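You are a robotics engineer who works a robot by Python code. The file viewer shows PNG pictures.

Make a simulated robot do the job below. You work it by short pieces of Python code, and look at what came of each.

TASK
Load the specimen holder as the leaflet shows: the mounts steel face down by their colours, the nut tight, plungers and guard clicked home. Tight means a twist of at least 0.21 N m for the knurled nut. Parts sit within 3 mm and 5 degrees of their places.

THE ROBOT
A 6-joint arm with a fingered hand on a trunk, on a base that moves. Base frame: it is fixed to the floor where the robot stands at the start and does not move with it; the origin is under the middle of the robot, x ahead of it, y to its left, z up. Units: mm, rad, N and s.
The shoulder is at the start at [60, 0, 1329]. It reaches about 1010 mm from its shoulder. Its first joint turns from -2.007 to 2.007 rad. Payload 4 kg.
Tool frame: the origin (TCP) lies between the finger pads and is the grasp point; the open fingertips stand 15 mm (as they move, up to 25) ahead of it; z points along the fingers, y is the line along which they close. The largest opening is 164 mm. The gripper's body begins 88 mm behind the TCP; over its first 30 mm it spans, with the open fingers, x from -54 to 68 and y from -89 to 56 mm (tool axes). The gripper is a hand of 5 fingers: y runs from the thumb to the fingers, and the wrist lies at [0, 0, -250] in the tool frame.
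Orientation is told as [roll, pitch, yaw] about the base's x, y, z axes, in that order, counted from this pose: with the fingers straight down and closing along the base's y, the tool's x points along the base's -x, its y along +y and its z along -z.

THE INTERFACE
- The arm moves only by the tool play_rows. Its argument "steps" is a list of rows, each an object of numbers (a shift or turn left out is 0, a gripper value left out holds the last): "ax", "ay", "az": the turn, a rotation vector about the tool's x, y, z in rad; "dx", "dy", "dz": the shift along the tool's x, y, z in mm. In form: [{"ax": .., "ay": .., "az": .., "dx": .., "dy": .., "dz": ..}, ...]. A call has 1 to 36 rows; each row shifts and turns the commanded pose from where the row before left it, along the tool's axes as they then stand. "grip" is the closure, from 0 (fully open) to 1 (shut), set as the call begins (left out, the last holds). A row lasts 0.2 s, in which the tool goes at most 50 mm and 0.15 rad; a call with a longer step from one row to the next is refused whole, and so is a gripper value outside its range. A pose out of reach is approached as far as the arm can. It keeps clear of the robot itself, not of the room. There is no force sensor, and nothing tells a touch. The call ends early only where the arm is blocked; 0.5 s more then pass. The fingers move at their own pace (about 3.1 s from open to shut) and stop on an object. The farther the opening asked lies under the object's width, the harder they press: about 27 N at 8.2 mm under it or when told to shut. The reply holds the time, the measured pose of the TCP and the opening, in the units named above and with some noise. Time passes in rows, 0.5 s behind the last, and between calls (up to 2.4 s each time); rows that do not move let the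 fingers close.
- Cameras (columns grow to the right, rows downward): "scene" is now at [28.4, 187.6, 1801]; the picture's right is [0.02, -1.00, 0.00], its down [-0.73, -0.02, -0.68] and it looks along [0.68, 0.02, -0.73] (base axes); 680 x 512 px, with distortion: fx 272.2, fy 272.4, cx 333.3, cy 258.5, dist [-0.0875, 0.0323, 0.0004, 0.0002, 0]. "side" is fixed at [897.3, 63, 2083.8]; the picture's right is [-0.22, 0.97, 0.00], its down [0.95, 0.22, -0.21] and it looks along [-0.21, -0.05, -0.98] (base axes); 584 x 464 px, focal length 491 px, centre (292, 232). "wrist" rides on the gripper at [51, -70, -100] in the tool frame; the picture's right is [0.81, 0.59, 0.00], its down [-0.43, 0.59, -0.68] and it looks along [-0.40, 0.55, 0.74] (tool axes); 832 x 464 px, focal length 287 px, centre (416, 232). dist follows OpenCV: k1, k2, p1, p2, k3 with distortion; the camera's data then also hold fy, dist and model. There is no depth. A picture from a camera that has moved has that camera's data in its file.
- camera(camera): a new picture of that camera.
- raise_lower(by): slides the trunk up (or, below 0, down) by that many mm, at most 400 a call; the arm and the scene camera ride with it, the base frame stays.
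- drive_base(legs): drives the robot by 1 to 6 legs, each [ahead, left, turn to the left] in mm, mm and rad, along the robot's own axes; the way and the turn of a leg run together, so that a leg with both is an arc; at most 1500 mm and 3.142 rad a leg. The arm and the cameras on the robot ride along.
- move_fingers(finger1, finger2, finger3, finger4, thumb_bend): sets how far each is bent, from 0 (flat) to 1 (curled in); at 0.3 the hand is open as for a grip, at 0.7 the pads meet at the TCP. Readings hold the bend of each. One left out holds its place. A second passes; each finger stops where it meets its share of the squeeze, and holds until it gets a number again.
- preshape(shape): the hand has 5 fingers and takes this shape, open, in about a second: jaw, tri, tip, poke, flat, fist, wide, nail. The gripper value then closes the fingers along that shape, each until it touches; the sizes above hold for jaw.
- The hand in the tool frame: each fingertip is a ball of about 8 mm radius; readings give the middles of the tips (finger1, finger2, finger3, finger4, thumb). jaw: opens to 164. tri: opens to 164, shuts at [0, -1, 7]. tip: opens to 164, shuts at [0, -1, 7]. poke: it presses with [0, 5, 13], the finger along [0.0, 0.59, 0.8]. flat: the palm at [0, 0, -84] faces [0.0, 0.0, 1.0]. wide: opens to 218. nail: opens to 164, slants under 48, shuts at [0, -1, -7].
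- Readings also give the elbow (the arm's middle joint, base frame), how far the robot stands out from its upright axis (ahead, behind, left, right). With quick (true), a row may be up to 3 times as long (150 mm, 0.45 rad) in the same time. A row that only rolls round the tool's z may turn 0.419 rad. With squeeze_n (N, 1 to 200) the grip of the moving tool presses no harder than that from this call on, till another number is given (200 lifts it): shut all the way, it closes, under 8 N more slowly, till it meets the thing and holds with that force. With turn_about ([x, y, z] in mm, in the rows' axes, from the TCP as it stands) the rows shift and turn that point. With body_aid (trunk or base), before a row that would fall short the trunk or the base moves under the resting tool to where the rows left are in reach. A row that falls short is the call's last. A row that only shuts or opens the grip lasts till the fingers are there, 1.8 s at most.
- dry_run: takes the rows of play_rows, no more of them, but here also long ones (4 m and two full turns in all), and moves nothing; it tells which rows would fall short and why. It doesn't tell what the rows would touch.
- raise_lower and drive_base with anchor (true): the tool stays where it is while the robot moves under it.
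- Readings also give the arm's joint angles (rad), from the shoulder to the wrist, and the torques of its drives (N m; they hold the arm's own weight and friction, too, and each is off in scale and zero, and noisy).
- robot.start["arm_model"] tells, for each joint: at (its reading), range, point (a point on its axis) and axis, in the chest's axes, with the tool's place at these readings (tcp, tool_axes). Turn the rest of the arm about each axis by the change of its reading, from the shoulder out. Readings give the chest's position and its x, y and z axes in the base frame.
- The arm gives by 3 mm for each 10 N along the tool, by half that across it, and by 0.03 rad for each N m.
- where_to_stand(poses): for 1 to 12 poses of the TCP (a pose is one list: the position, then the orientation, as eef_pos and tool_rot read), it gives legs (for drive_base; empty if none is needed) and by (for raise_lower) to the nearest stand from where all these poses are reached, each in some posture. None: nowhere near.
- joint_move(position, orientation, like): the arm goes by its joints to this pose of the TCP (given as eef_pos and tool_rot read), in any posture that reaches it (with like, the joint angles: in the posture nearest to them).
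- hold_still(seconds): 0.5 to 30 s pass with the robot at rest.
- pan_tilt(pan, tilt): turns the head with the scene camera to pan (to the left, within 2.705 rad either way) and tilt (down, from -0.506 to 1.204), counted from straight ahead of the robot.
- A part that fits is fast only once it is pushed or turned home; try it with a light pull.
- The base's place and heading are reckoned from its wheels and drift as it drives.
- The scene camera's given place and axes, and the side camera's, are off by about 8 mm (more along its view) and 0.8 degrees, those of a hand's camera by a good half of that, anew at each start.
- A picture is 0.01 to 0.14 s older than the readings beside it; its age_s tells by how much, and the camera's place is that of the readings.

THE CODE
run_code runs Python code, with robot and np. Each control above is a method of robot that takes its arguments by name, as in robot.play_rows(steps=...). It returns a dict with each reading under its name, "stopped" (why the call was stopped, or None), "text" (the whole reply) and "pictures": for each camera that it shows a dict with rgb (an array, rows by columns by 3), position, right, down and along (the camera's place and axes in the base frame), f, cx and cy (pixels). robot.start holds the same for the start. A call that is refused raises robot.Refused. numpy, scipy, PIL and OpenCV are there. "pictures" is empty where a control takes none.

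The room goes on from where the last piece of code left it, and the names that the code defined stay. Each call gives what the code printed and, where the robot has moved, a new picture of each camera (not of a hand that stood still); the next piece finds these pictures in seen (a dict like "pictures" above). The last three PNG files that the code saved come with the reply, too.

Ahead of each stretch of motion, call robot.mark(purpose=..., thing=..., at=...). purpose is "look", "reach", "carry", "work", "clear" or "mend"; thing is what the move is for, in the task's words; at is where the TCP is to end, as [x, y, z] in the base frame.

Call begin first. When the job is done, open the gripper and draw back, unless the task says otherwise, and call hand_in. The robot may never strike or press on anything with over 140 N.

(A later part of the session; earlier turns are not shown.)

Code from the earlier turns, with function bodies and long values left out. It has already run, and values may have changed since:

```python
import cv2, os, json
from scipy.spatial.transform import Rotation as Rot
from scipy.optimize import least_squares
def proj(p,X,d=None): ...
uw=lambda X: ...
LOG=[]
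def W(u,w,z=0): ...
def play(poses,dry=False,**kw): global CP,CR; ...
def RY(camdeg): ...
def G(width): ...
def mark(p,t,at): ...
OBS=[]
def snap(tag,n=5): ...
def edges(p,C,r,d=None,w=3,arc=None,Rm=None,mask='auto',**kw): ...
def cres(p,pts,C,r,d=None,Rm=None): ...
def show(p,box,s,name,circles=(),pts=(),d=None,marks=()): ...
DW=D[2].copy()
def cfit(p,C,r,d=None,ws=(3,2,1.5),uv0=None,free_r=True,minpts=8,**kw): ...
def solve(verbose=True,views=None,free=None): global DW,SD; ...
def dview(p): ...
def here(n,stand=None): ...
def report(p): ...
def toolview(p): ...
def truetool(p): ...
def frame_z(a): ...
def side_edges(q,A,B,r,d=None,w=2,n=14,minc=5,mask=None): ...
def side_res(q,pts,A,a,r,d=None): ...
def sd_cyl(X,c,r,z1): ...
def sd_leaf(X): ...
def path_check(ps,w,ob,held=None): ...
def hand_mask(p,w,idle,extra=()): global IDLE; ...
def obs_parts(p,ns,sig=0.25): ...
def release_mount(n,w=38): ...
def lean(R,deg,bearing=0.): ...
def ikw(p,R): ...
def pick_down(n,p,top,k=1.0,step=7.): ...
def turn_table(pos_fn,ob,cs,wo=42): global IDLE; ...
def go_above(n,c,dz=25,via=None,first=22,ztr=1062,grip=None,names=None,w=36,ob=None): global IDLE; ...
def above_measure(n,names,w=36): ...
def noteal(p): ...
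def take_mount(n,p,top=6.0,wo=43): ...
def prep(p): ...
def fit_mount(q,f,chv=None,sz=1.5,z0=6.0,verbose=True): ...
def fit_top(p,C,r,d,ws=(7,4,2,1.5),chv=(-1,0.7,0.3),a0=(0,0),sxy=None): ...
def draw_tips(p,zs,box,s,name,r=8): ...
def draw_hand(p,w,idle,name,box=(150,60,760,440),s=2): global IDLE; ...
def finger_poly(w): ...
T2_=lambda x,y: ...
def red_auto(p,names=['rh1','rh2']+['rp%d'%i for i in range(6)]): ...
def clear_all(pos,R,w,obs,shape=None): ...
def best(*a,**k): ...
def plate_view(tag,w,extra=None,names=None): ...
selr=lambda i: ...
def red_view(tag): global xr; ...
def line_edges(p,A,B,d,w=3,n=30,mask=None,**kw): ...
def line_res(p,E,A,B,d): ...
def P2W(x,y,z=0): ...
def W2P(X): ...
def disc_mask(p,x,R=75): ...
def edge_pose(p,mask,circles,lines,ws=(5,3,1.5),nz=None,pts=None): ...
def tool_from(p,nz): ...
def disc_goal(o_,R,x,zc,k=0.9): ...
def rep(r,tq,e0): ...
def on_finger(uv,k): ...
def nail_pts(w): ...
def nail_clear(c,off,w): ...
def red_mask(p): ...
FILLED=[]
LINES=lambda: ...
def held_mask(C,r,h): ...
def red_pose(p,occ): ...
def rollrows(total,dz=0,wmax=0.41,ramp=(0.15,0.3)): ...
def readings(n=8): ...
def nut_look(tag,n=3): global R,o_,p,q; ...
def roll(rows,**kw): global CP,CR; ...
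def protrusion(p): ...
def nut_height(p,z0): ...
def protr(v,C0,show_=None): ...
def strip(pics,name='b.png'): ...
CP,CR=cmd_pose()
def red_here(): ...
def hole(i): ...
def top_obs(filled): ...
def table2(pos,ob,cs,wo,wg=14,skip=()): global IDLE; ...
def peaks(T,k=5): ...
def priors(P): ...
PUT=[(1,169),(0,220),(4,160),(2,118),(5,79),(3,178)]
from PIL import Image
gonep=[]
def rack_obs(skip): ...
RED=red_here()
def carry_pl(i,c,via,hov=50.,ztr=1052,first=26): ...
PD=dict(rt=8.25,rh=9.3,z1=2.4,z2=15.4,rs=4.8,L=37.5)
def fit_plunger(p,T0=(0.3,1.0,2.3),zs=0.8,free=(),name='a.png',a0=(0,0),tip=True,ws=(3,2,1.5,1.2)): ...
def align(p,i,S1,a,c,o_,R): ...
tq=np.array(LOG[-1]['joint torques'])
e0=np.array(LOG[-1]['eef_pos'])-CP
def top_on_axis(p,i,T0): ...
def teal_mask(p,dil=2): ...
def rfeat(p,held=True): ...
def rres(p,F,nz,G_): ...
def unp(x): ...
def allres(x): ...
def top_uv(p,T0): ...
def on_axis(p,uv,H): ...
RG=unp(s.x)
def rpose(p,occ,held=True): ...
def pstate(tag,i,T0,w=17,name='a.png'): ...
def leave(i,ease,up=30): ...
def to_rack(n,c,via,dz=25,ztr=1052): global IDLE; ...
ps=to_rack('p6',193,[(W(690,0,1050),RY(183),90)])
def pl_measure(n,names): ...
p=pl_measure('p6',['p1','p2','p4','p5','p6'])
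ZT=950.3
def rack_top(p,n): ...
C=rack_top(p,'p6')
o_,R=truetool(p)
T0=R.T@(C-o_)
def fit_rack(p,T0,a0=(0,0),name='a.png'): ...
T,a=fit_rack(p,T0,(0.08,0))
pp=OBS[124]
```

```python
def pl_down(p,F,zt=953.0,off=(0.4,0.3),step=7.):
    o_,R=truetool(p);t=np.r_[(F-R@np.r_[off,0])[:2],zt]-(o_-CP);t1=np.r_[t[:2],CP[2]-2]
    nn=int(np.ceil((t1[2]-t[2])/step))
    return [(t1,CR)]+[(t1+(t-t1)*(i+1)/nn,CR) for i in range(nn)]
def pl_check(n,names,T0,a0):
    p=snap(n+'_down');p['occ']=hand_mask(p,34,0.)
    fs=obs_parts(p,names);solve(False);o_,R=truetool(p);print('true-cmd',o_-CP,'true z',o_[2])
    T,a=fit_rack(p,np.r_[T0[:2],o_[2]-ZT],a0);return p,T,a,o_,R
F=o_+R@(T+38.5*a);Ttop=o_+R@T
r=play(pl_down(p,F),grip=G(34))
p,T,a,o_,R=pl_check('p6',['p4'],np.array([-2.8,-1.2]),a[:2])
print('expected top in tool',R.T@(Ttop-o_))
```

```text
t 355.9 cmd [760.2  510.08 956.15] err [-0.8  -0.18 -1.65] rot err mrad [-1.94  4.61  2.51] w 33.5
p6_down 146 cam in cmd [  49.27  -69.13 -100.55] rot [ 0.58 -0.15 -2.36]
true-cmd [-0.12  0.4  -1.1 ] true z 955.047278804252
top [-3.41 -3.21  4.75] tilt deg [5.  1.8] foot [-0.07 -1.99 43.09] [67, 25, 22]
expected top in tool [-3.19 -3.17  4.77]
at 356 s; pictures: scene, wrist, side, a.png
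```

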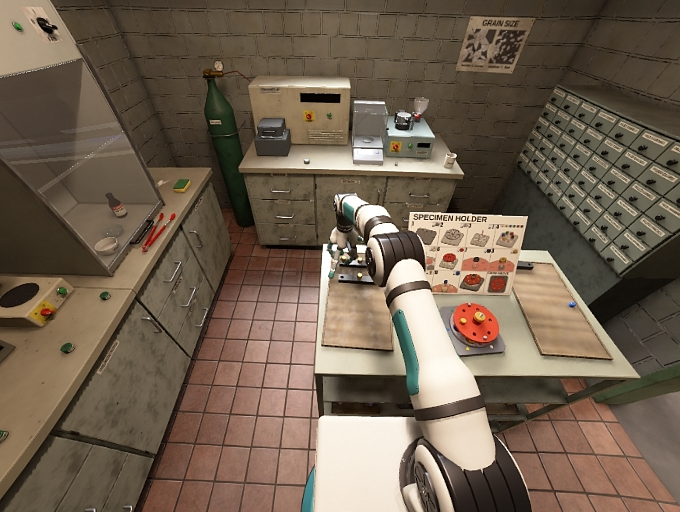

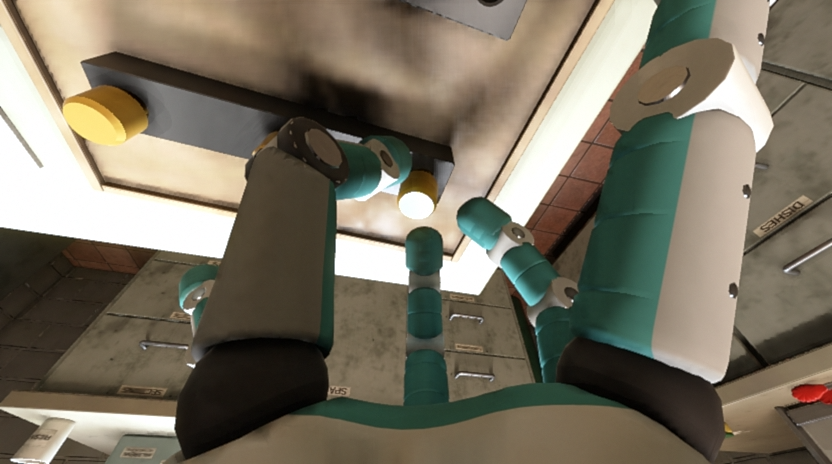

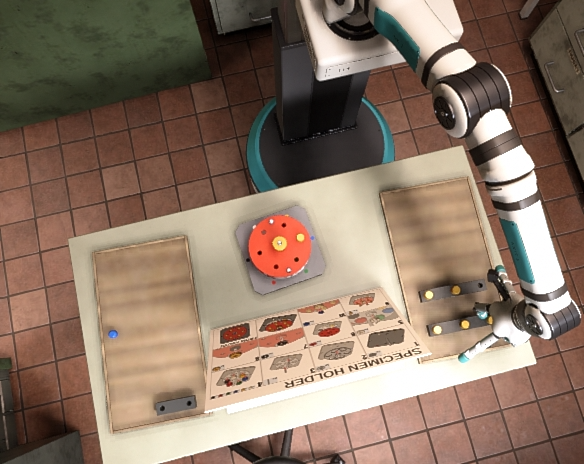

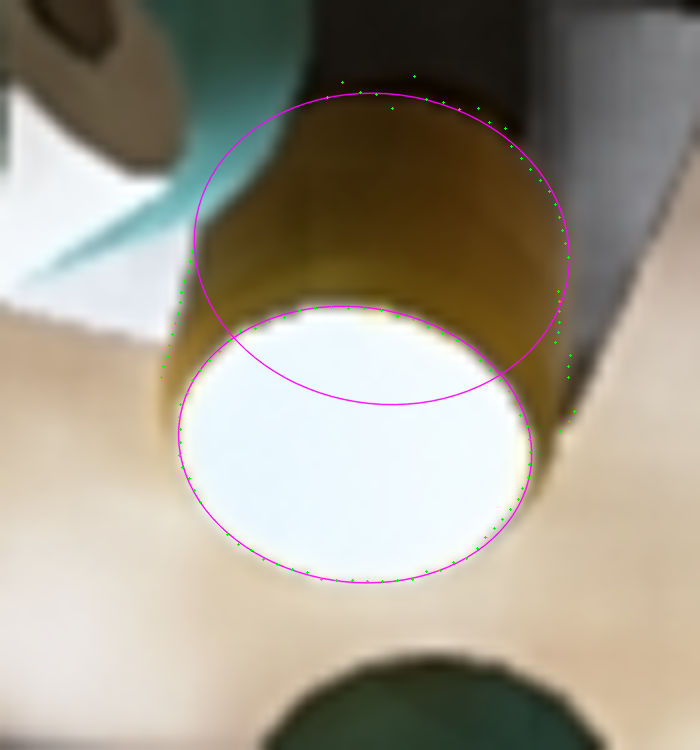

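```python
def pl_close(n,T,a,o_,zt=952.8,off=(0.4,0.3)):
    Ft=T+38.5*a;t=CP+CR@np.r_[Ft[:2]-np.array(off),o_[2]-zt]
    r=play([(t,CR)]*4,grip=1.0,squeeze_n=27)
    p=snap(n+'_grip');p['occ']=hand_mask(p,17,r['bend'][0]);print(r['fingertips'])
    T,a=fit_rack(p,np.array([0.4,0.3,zt-ZT]));print(top_uv(p,T));return p,T,a
p,T,a=pl_close('p6',T,a,o_)
def top_obs(filled):
    z=RED[2]-0.5;o={'leaf':sd_leaf,'stud':lambda X:sd_cyl(X,RED,4,z+47.8),'nut':lambda X:sd_cyl(X,RED,16.6,z+32.8),'disc':lambda X:sd_cyl(X,RED,73,z)}
    for n in('hA','hB'): o[n]=lambda X,c=here(n):sd_cyl(X,c,5,z+10.5)
    for i in filled: o['q%d'%i]=lambda X,c=hole(i):sd_cyl(X,c,9.6,z+14.2)
    return o
fl=list(FILLED)
for i,c in PUT[1:]:
    T_=table2(hole(i)+[0,0,15.5],top_obs(fl),np.arange(-60,281,3),26,skip=('disc',));print(i,c,peaks(T_,5));fl.append(i)
```

```text
t 357.2 cmd [760.1  507.74 953.9 ] err [-0.    0.06 -2.6 ] rot err mrad [-1.94  4.61  2.51] w 13.3
p6_grip 147 cam in cmd [ 48.8  -69.38 -99.1 ] rot [2.89 1.38 1.15]
[[107.8, -35.7, -6.6], [8.4, 11.8, 6.3], [-9.2, 11.8, 6.5], [-109.5, -34.8, -8.1], [-0.2, -14.3, 5.7]]
top [-1.77  1.09  2.46] tilt deg [ 4.5 -0.1] foot [ 1.23  1.06 40.84] [65, 22, 17]
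(array([424.59, 213.7 ]), 66, 0.26827958248375355)
0 220 [(222, [('nut', 8.6), ('hA', 10.3)]), (0, [('nut', 2.9), ('q1', 7.2)]), (99, [('hB', 2.4), ('hA', 4.3)]), (243, [('hB', 2.4), ('hA', 4.3)]), (84, [('hB', -0.2), ('hA', 1.0)])]
4 160 [(6, [('nut', 14.1), ('q1', 14.3)]), (150, [('nut', 14.1), ('q1', 14.3)]), (-27, [('q1', 5.6), ('q0', 6.9)]), (117, [('q1', 5.6), ('q0', 6.9)]), (240, [('nut', 2.9), ('stud', 15.5)])]
2 118 [(120, [('nut', 2.9), ('q1', 6.1)]), (18, [('hA', 1.4), ('q1', 4.6)]), (234, [('hA', 1.4), ('q1', 4.6)]), (270, [('nut', -1.4), ('q0', 2.3)]), (-33, [('hA', -2.2), ('nut', -1.8)])]
5 79 [(81, [('nut', 5.0), ('q0', 5.9)]), (-60, [('nut', 2.9), ('q4', 6.1)]), (57, [('q2', -0.0), ('q0', 0.7)]), (201, [('q2', -0.0), ('q0', 0.7)]), (213, [('hB', -0.1), ('hA', 0.3)])]
3 178 [(180, [('nut', 2.9), ('q2', 6.1)]), (60, [('hB', 0.4), ('q2', 0.7)]), (276, [('hB', 0.4), ('q2', 0.7)]), (30, [('q5', -1.3), ('nut', 0.3)]), (-30, [('hA', -2.5), ('nut', -1.4)])]
at 357 s; pictures: scene, wrist, side, a.png
```

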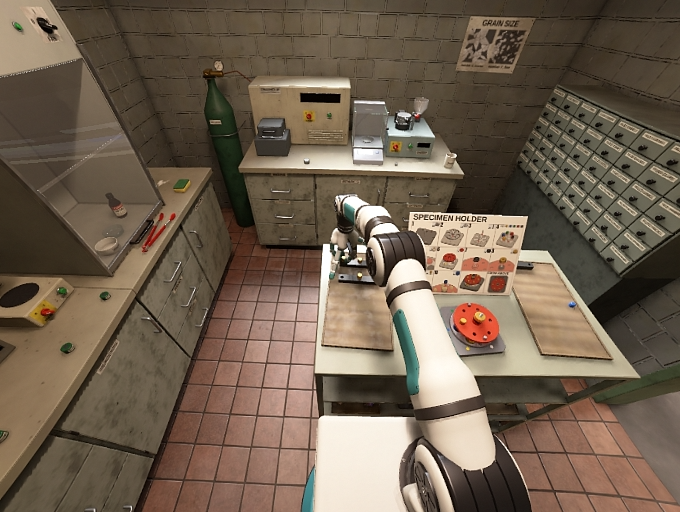

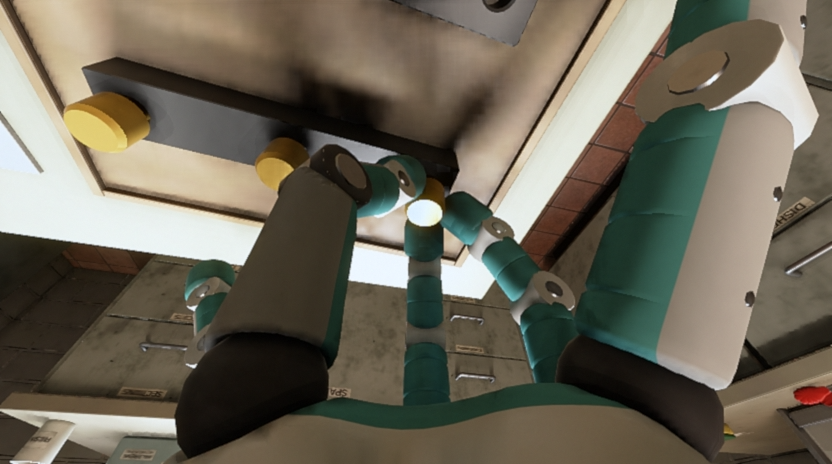

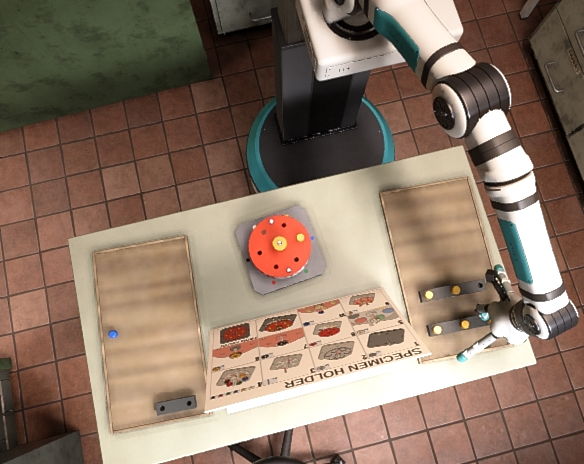

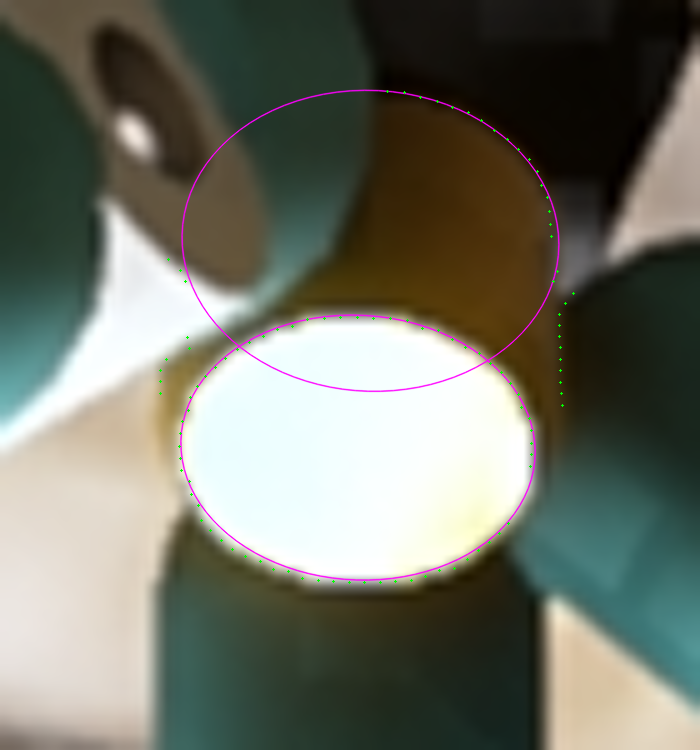

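```python
fl=list(FILLED)
for i,c in [(3,180),(0,222),(4,150),(5,81),(2,120)]:
    T_=table2(hole(i)+[0,0,15.5],top_obs(fl),np.arange(-60,281,3),26,skip=('disc',));print(i,c,T_[c],peaks(T_,3));fl.append(i)
ps=carry_pl(3,180,[(W(680,20,1052),RY(186),100)],ztr=1056)
for IDLE in (0,0.28): path_check(ps,16,{k:v for k,v in rack_obs(['p6']).items() if k!='rack2'},held=(5,42))
IDLE=0;play(ps,dry=True)
```

```text
3 180 [('nut', 2.9), ('hA', 11.6)] [(42, [('nut', 8.6), ('hA', 9.8)]), (180, [('nut', 2.9), ('hA', 11.6)]), (63, [('hA', 1.6), ('hB', 4.6)])]
0 222 [('nut', 8.6), ('hA', 10.3)] [(222, [('nut', 8.6), ('hA', 10.3)]), (0, [('nut', 2.9), ('q1', 7.2)]), (96, [('hA', 0.2), ('q3', 0.8)])]
4 150 [('q3', 10.1), ('nut', 14.1)] [(9, [('q3', 11.7), ('nut', 12.6)]), (153, [('q3', 11.7), ('nut', 12.6)]), (240, [('nut', 2.9), ('q3', 6.1)])]
5 81 [('q3', -10.1), ('nut', 5.0)] [(-60, [('nut', 2.9), ('q4', 6.1)]), (51, [('hB', 0.9), ('q0', 1.3)]), (54, [('q0', 0.9), ('hB', 2.2)])]
2 120 [('nut', 2.9), ('q1', 6.1)] [(120, [('nut', 2.9), ('q1', 6.1)]), (21, [('q5', -0.0), ('q3', 0.7)]), (237, [('q5', -0.0), ('q3', 0.7)])]
21 rows; least clearances [('disc', (8.5, 21)), ('nut', (14.5, 21)), ('stud', (19.1, 21)), ('hA', (20.3, 21)), ('p5', (28.2, 1)), ('p2', (39.5, 7))]
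21 rows; least clearances [('disc', (8.5, 21)), ('nut', (14.5, 21)), ('rack1', (18.3, 1)), ('stud', (19.1, 21)), ('hA', (20.3, 21)), ('p5', (28.2, 1))]
21 every row is in reach
at 357 s; pictures: scene, wrist, side
```

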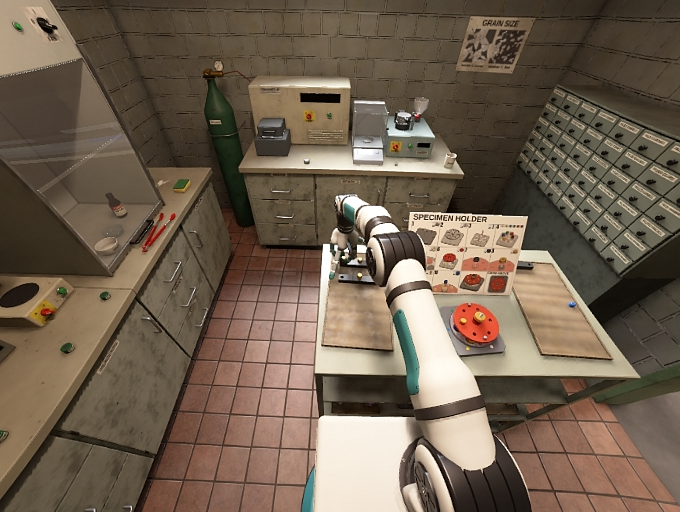

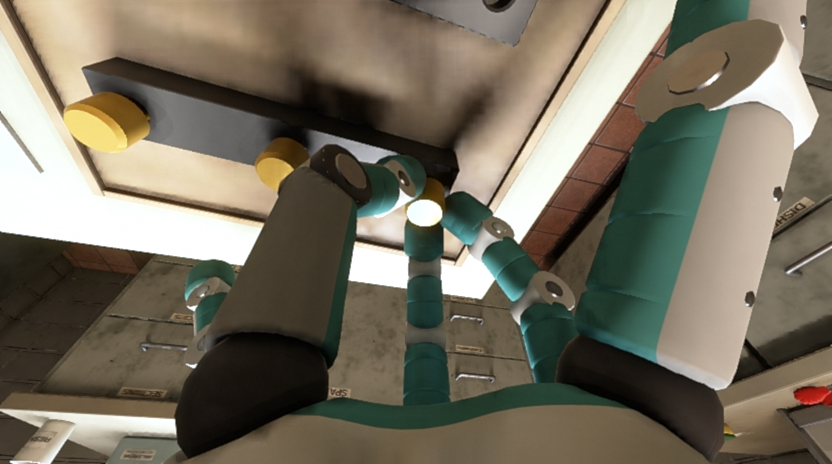

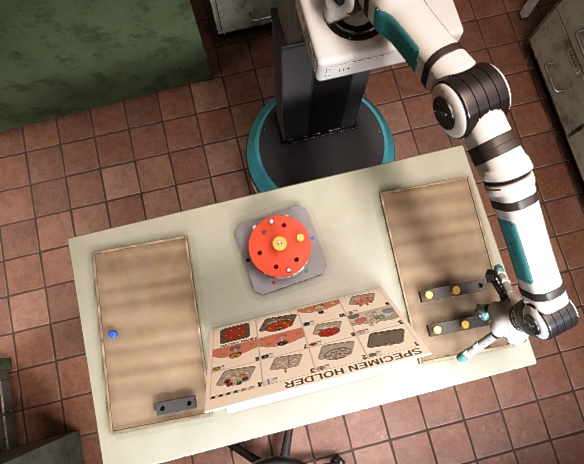

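```python
fl=list(FILLED)
for i,c in [(4,240),(0,222),(2,120),(5,81),(3,180)]:
    T_=table2(hole(i)+[0,0,15.5],top_obs(fl),[c],26,skip=('disc',));print(i,c,T_[c]);fl.append(i)
ps=carry_pl(4,240,[(W(680,20,1056),RY(205),100)],ztr=1064)
ok=True
for IDLE in (0,0.28): path_check(ps,16,{k:v for k,v in rack_obs(['p6']).items() if k!='rack2'},held=(5,42))
IDLE=0;play(ps,dry=True);print(np.array([uw(p_[0]) for p_ in ps]).round(0).tolist())
```

```text
4 240 [('nut', 2.9), ('stud', 15.5)]
0 222 [('nut', 8.6), ('hA', 10.3)]
2 120 [('nut', 2.9), ('q1', 6.1)]
5 81 [('nut', 5.0), ('q0', 5.9)]
3 180 [('nut', 2.9), ('q2', 6.1)]
22 rows; least clearances [('disc', (8.5, 22)), ('nut', (14.5, 22)), ('stud', (16.9, 18)), ('p5', (28.2, 1)), ('rack1', (40.5, 1)), ('p2', (41.0, 7))]
22 rows; least clearances [('disc', (8.5, 22)), ('nut', (14.5, 22)), ('stud', (16.9, 18)), ('rack1', (18.3, 1)), ('p5', (28.2, 1)), ('p2', (41.0, 7))]
22 every row is in reach

[[908.0, 109.0, 958.0], [908.0, 109.0, 968.0], [908.0, 109.0, 980.0], [908.0, 109.0, 995.0], [888.0, 102.0, 1018.0], [848.0, 86.0, 1026.0], [808.0, 70.0, 1033.0], [768.0, 54.0, 1040.0], [730.0, 33.0, 1047.0], [699.0, 3.0, 1053.0], [678.0, -34.0, 1057.0], [667.0, -77.0, 1060.0], [662.0, -120.0, 1062.0], [656.0, -163.0, 1064.0], [650.0, -206.0, 1065.0], [645.0, -250.0, 1067.0], [639.0, -293.0, 1069.0], [633.0, -336.0, 1071.0], [629.0, -368.0, 1061.0], [629.0, -370.0, 1035.0], [629.0, -370.0, 1019.0], [629.0, -370.0, 1014.0]]
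at 357 s; pictures: scene, wrist, side
```

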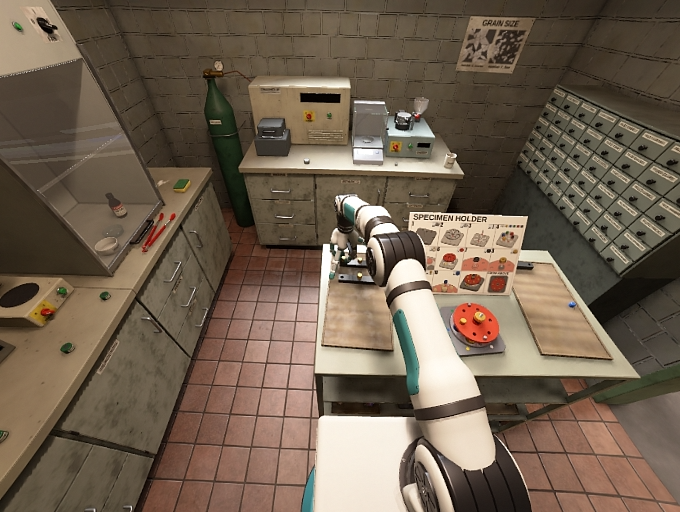

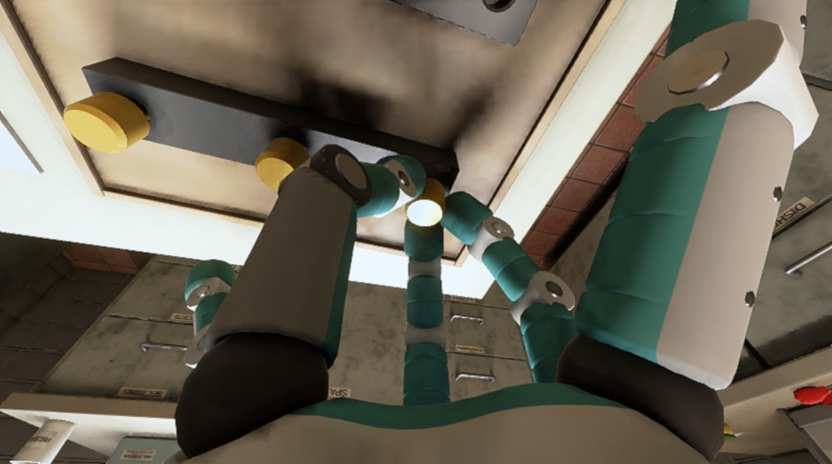

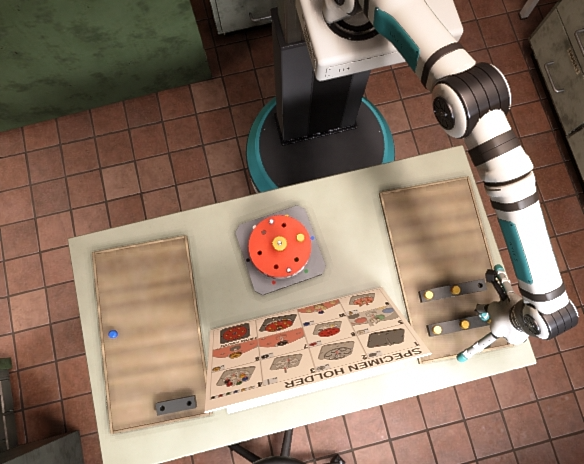

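```python
mark('carry','plunger',hole(4)+[0,0,16])
r=play(ps);gonep.append('p6')
def pl_hover(n,i,T0,a0=(0,0)):
    r=LOG[-1];print(r['bend'],r['fingertips'],r['joint torques'])
    p=snap(n+'_hover');o_,R=rpose(p,hand_mask(p,17,r['bend'][0]))
    T,S1,a=fit_plunger(p,T0=T0,a0=a0,name='a.png')
    H=R.T@(hole(i)-o_);print('true-cmd',o_-CP,'hole in tool',H,'uv',proj(p,hole(i),DW+p['nz'])[0])
    show(p,(200,0,680,330),2,'b.png',[(hole(k),6.3) for k in range(6) if k not in FILLED]+[(hole(k)+[0,0,13.2],8.25) for k in FILLED]+[(RG['rim'][:3],RG['rim'][3])],d=DW+p['nz'])
    show(p,(395,135,465,205),12,'c.png',[(hole(i),6.3)],d=DW+p['nz'])
    return p,T,S1,a,o_,R
p,T,S1,a,o_,R=pl_hover('p6',4,(-1.5,1.3,2.1),(0.07,0))
```

```text
t 362.6 cmd [ 728.15  -45.94 1013.87] err [1.25 0.24 1.63] rot err mrad [-0.79  3.06  1.19] w 14.0
[0.27, 0.67, 0.67, 0.27, 0.66] [[88.8, -28.7, 4.8], [8.4, 11.8, 6.3], [-8.1, 10.6, 7.0], [-89.2, -29.5, 4.5], [-0.2, -14.3, 5.7]] [1.36, -21.64, 0.88, -8.55, -0.1, 0.0, 0.05]
p6_hover 148 cam in cmd [  49.76  -71.02 -101.33] rot [-0.93  1.13 -2.05]
dots 1 holes [2, 3] edges [55, 0, 40, 0] res [[-0.3, -0.2], [1.6, 1.1], [0.4, 0.0]]
top [-1.97  1.88  2.31] tip [ 0.45  1.46 39.93] tilt deg [ 3.7 -0.6] {} [66, 15, 17, 13, 13] e 0.12
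true-cmd [ 0.03 -0.56  1.18] hole in tool [-0.35  0.37 51.18] uv [424.08 158.84]
at 363 s; pictures: scene, wrist, side, a.png, b.png, c.png
```

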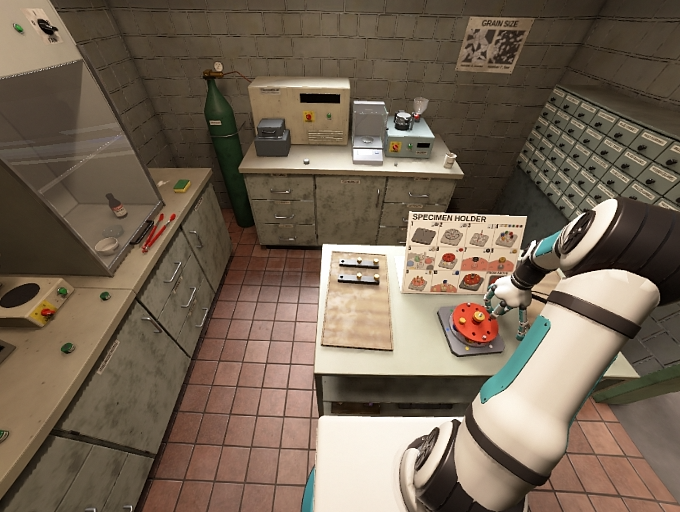

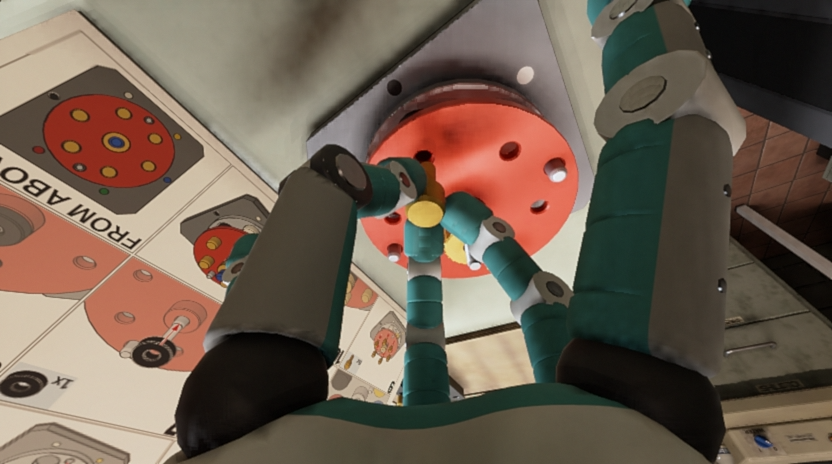

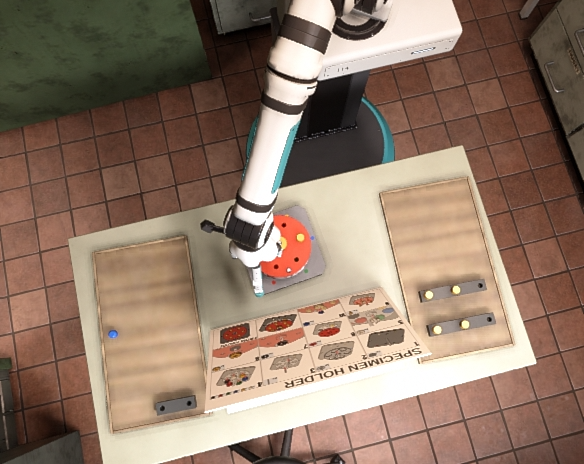

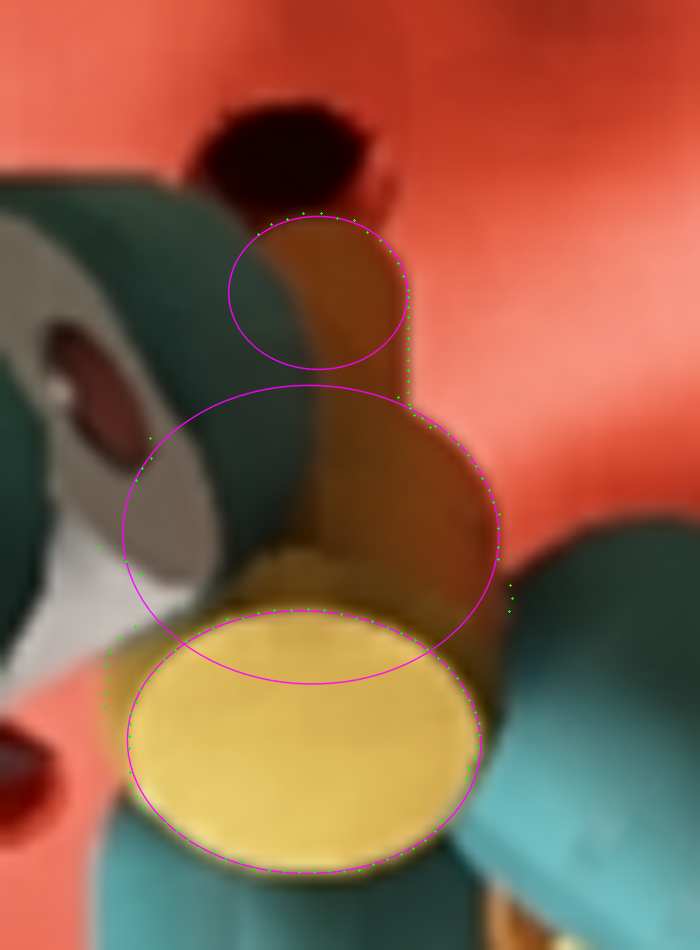

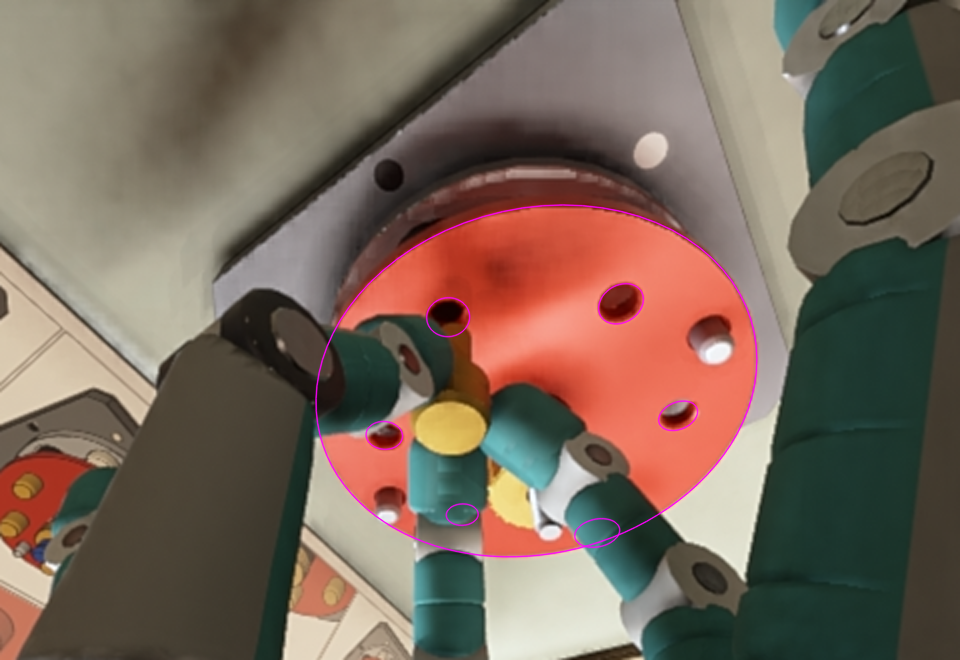

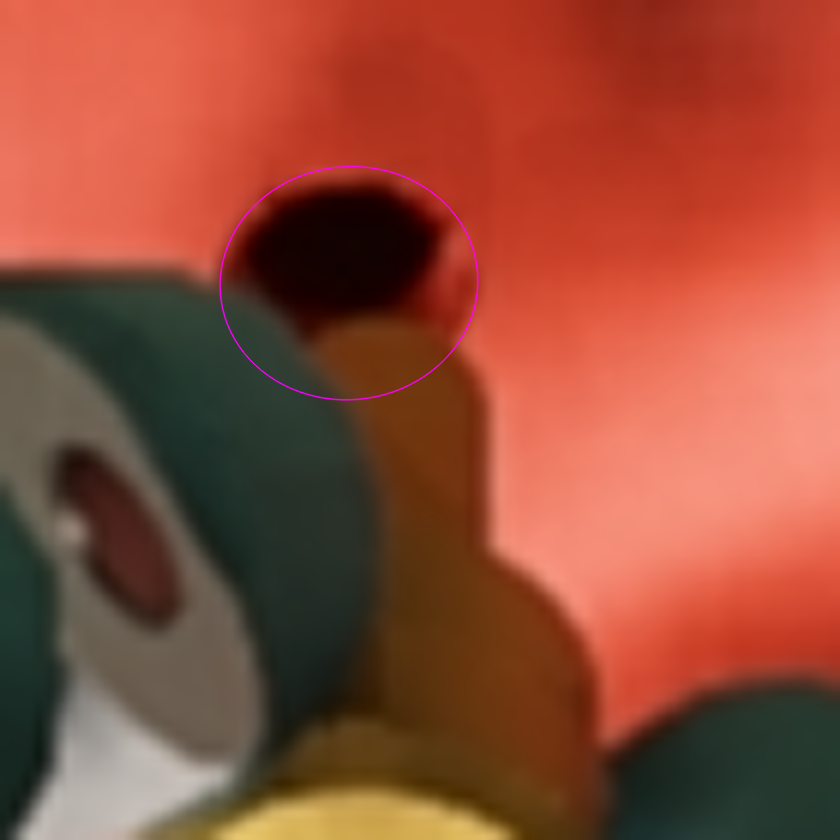

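```python
def pl_enter(p,i,S1,a,c,o_,R,k=1.0):
    global tq,e0
    aa=np.r_[a[:2]*k,a[2]];aa/=np.linalg.norm(aa)
    M,Rc=align(p,i,S1,aa,c,o_,R);print('shift',M-CP,Rot.from_matrix(CR.T@Rc).as_rotvec())
    global IDLE
    for IDLE in (0,0.28): print(clear_all(M+(o_-p['CP'])-[0,0,24.5],Rc,24,top_obs(FILLED)))
    IDLE=0
    tq=np.array(LOG[-1]['joint torques']);e0=np.array(LOG[-1]['eef_pos'])-CP
    h=CP[2]-M[2];zs=[h-1.5]+([h*0.55] if h>9 else [])+[3,0,-3,-7,-12]
    return [(M+[0,0,dz],Rc) for dz in zs]
ps=pl_enter(p,4,S1,a,240,o_,R)
r=play(ps);rep(r,tq,e0)
p,T2,o_,R=pstate('p6_in',4,T)
```

```text
shift [ -0.76  -2.19 -11.33] [-0.01 -0.07 -0.  ]
{'leaf': 59.8, 'stud': 13.5, 'nut': 1.9, 'disc': -1.3, 'hA': 30.4, 'hB': 37.4, 'q1': 56.3}
{'leaf': 72.0, 'stud': 13.5, 'nut': 1.9, 'disc': -1.3, 'hA': 30.4, 'hB': 37.4, 'q1': 56.3}
t 364.3 cmd [727.39 -48.13 990.54] err [ 1.11  1.53 -0.24] rot err mrad [-1.89  3.12  3.41] w 13.9
torque [ 1.04  0.17  0.36  1.   -0.1  -0.24 -0.05] err change [-0.14  1.29 -1.87]
p6_in 149 cam in cmd [ 49.15 -70.57 -99.83] rot [-3.18 -2.24 -2.44]
dots 1 holes [2, 3, 5] edges [49, 0, 11, 0] res [[-0.2, -0.2], [-0.7, 0.7], [0.7, 0.5], [-0.3, -0.6]]
true-cmd [ 0.16  0.82 -1.23] TCP over disc 25.44 top on axis 24.65 [-0.12  0.01] in tool [-1.1   0.88  0.88] uv [425.75 214.54] 45 tips [[7.7, 10.1, 5.0], [-8.5, 10.6, 5.7]] [0.6, -11.8, 5.4]
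at 364 s; pictures: scene, wrist, side, a.png
```

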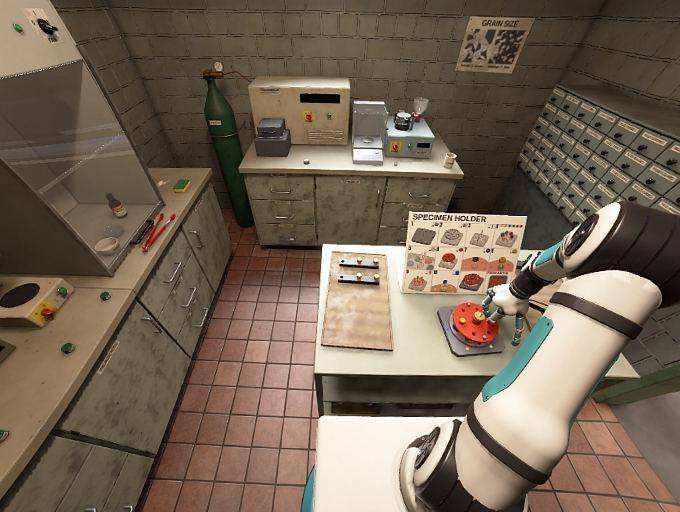

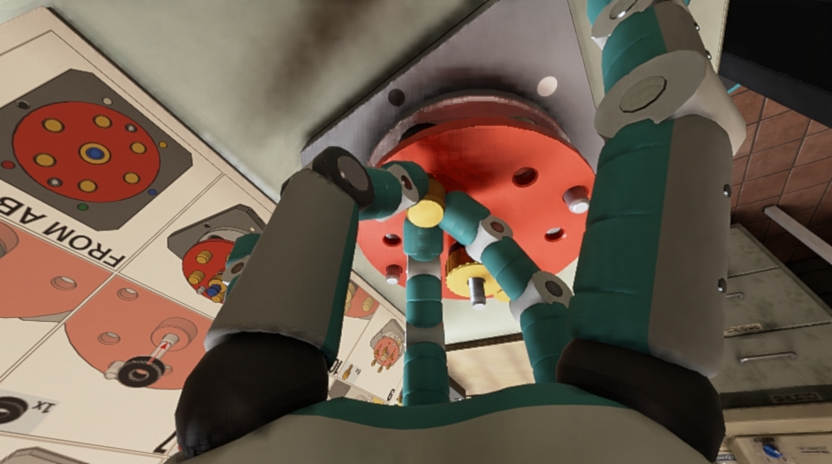

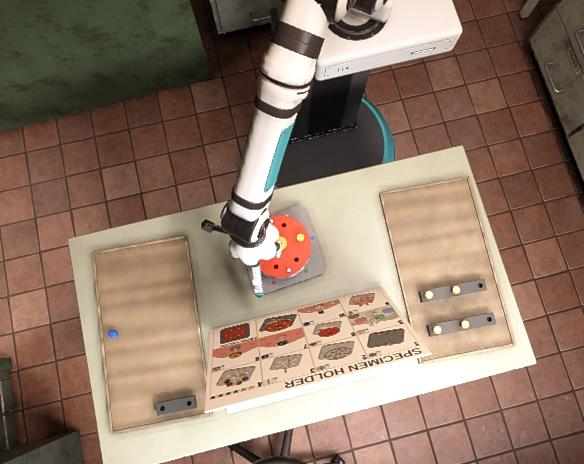

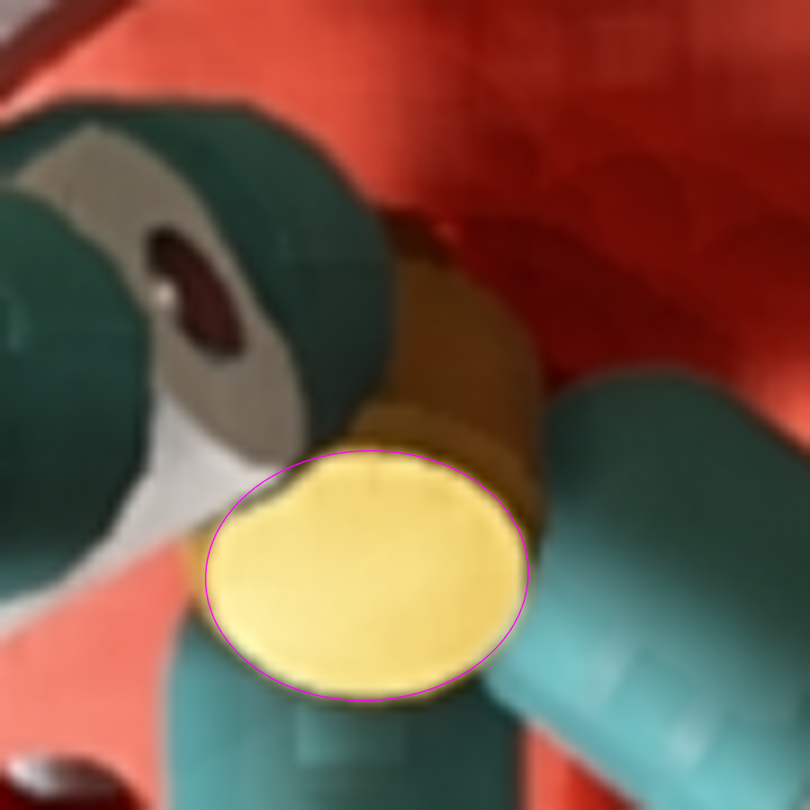

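```python
def pl_push(n,i,T,zend=970.5):
    mark('work','plunger',hole(i)+[0,0,15])
    zs=[z for z in (986,982,979,976,973.5) if z<CP[2]-2 and z>zend+1]+[zend]
    r=play([(np.r_[CP[:2],z],CR) for z in zs]);rep(r,tq,e0)
    return pstate(n+'_home',i,T)
p,T2,o_,R=pl_push('p6',4,T2)
```

```text
t 365.8 cmd [727.39 -48.13 970.5 ] err [1.41 1.53 8.8 ] rot err mrad [-1.96 -4.08  4.15] w 14.1
torque [ 1.75 10.03 -0.25  4.91 -0.52 -0.27 -0.07] err change [0.16 1.29 7.17]
p6_home 150 cam in cmd [  49.49  -68.89 -109.8 ] rot [ 4.94 -5.57 -2.77]
dots 1 holes [2, 3, 5] edges [46, 0, 3, 0] res [[-0.2, -0.2], [-0.8, 0.6], [0.6, 0.3], [-0.3, -0.2]]
true-cmd [0.29 1.02 8.54] TCP over disc 15.17 top on axis 15.21 [ 0.06 -0.  ] in tool [-1.08  0.69  0.04] uv [425.59 215.44] 46 tips [[8.2, 11.5, 5.0], [-8.5, 10.6, 5.7]] [0.6, -11.8, 5.4]
at 366 s; pictures: scene, wrist, side, a.png
```

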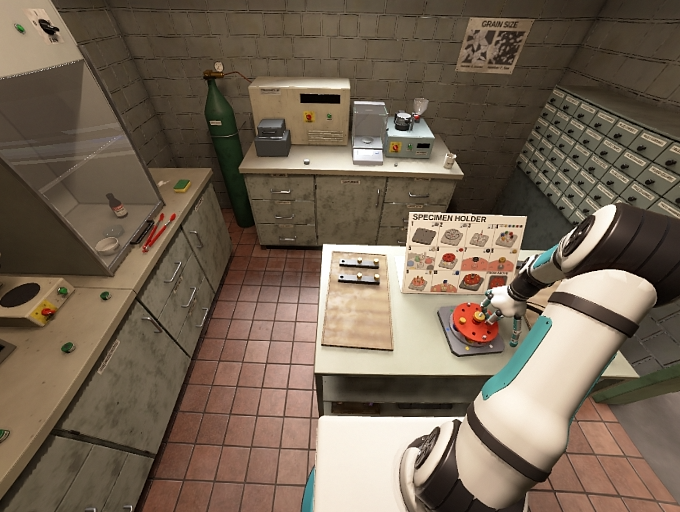

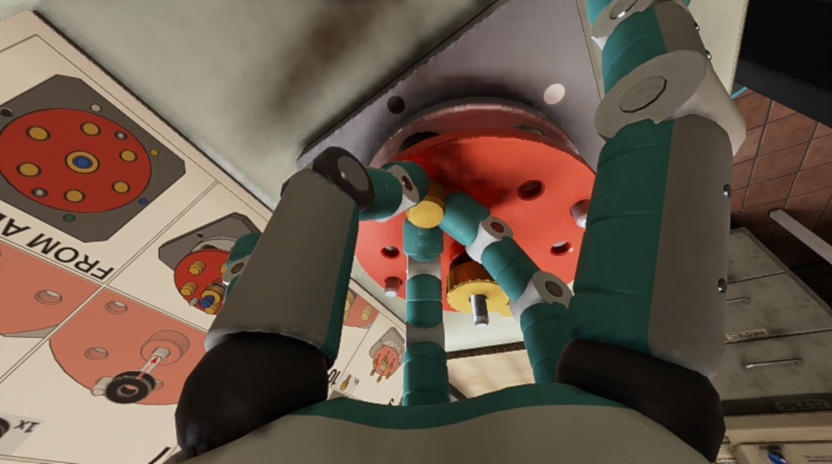

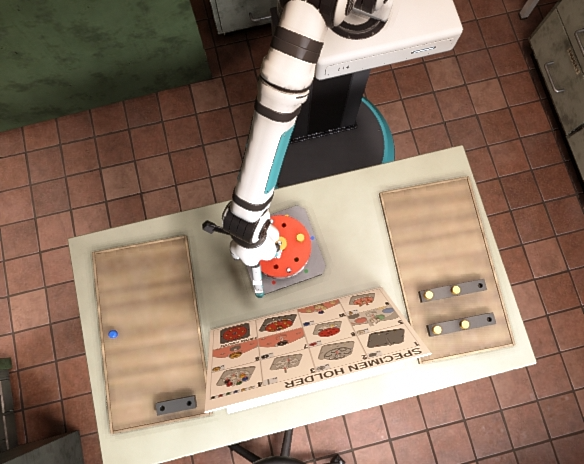

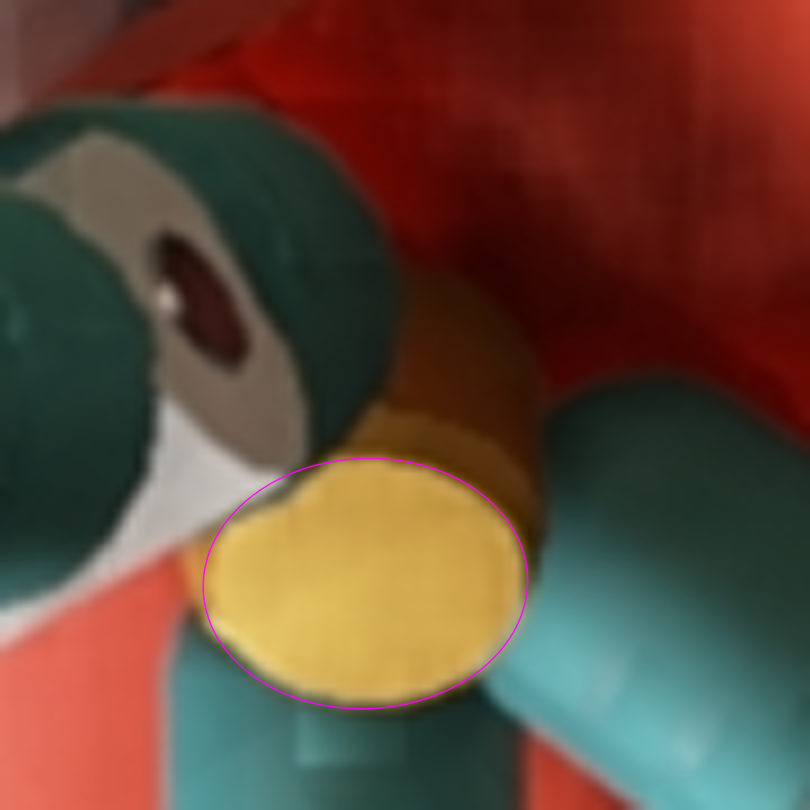

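```python
mark('mend','plunger',hole(4)+[0,0,17])
t=np.r_[CP[:2],982.2]+CR@np.array([-1.0,-0.3,0])
r=play([(np.r_[CP[:2],978.5],CR),(np.r_[CP[:2],980],CR),(t,CR)],grip=G(24));rep(r,tq,e0)
p,T2,o_,R=pstate('p6_free',4,(0,1,3),w=24)
```

```text
t 366.9 cmd [728.39 -47.84 982.26] err [ 0.91  1.04 -2.26] rot err mrad [-2.72  2.58  0.35] w 24.7
torque [ 0.22  0.72  0.51  0.97  0.06 -0.14 -0.01] err change [-0.34  0.8  -3.89]
p6_free 151 cam in cmd [ 49.58 -71.38 -99.34] rot [-0.18 -0.14 -1.59]
dots 1 holes [2, 3, 5] edges [43, 0, 8, 0] res [[-0.4, -0.2], [2.1, 1.4], [0.3, 0.1], [-0.4, -1.1]]
true-cmd [-0.25 -0.99 -1.86] TCP over disc 16.54 top on axis 11.32 [-0.37  0.02] in tool [-0.94  2.6   5.31] uv [427.86 210.72] 33 tips [[10.3, 13.3, 5.5], [-10.7, 14.4, 5.6]] [0.0, -16.5, 4.8]
at 367 s; pictures: scene, wrist, side, a.png
```

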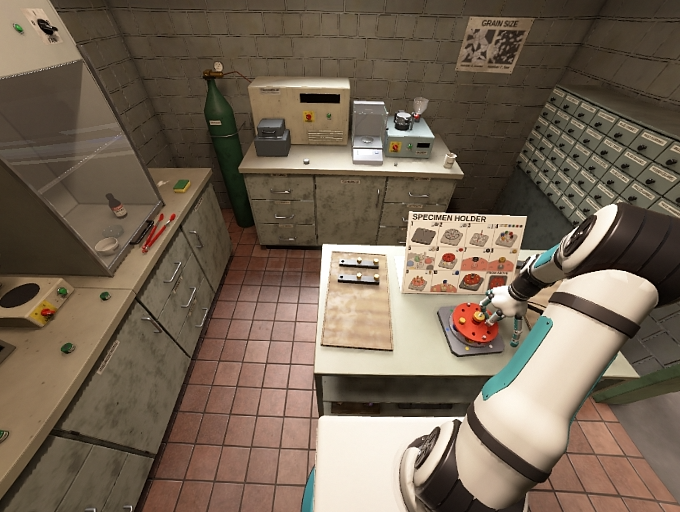

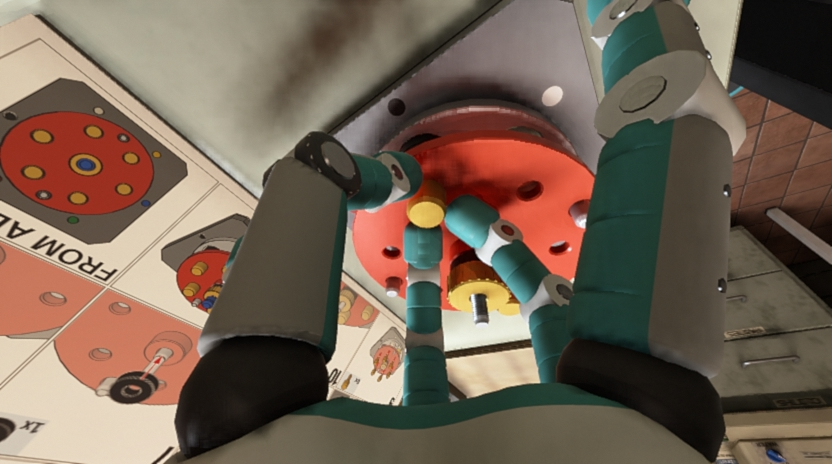

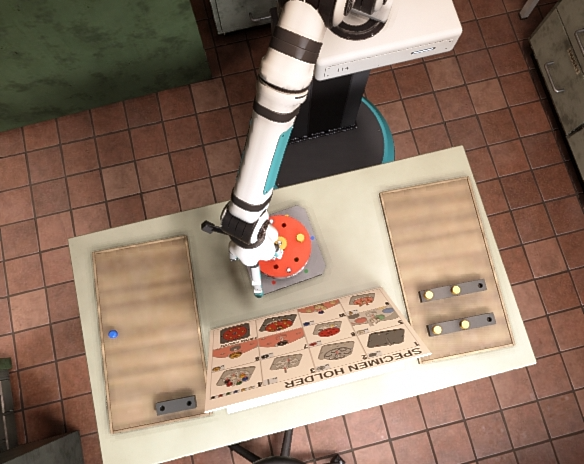

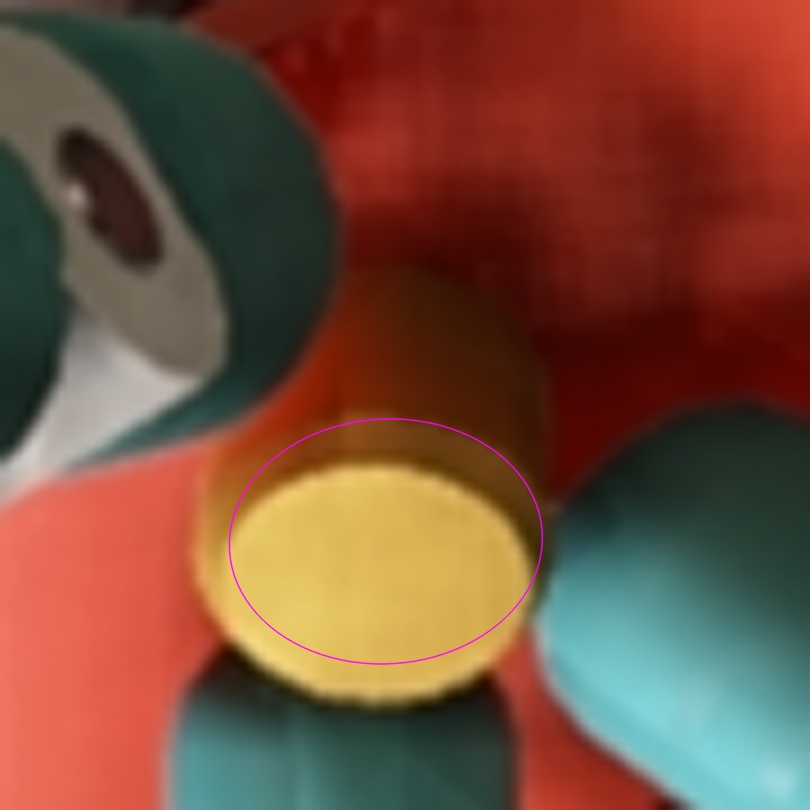

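```python
def top_uv(p,T0):
    q=toolview(p);prep(q);mk=teal_mask(p,1);best=None
    for dz in (0,-2,2):
        g=cfit(q,np.array(T0,float),PD['rt'],uv0=proj(q,np.array(T0,float)+[0,0,dz],DW)[0],mask=mk,sign=-1,ws=(3,2,1.5,1.2),free_r=False,minc=10)
        if g and (best is None or len(g[3])/(g[4]+0.1)>len(best[3])/(best[4]+0.1)): best=g
    return np.array(best[2]),len(best[3]),best[4]
for pp in OBS[-3:]:
    uv,n,e=top_uv(pp,(-1,1,1));print(pp['tag'],uv,n,e,on_axis(pp,uv,hole(4)))
p=OBS[-1];uv,n,e=top_uv(p,(-1,1,1));h,lat=on_axis(p,uv,hole(4))
show(p,(330,90,620,330),4,'a.png',[(hole(k),6.3) for k in (2,3,5)]+[(hole(1)+[0,0,13.2],8.25),(hole(4)+[0,0,h],8.25),(hole(4),9.48),(RG['rim'][:3],RG['rim'][3]),(RG['hA'],3.35),(RG['hB'],3.35)],d=DW+p['nz'])
im=p['rgb'].astype(float)[165:235,395:465];im=np.clip((im/255)**0.5*255,0,255).astype(np.uint8);Image.fromarray(cv2.resize(im,None,fx=11,fy=11,interpolation=cv2.INTER_CUBIC)).save('b.png')
pp=OBS[138];im=pp['rgb'].astype(float)[165:235,395:465];im=np.clip((im/255)**0.5*255,0,255).astype(np.uint8);Image.fromarray(cv2.resize(im,None,fx=11,fy=11,interpolation=cv2.INTER_CUBIC)).save('c.png')
```

```text
p6_in [425.71 214.65] 48 0.16838189815845409 (np.float64(24.72), array([-0.1 ,  0.01]))
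p6_home [425.65 215.45] 44 0.21810336608524905 (np.float64(15.22), array([ 0.03, -0.  ]))
p6_free [426.08 215.89] 70 0.3888136123007102 (np.float64(15.01), array([ 0.39, -0.02]))
at 367 s; pictures: a.png, b.png, c.png
```

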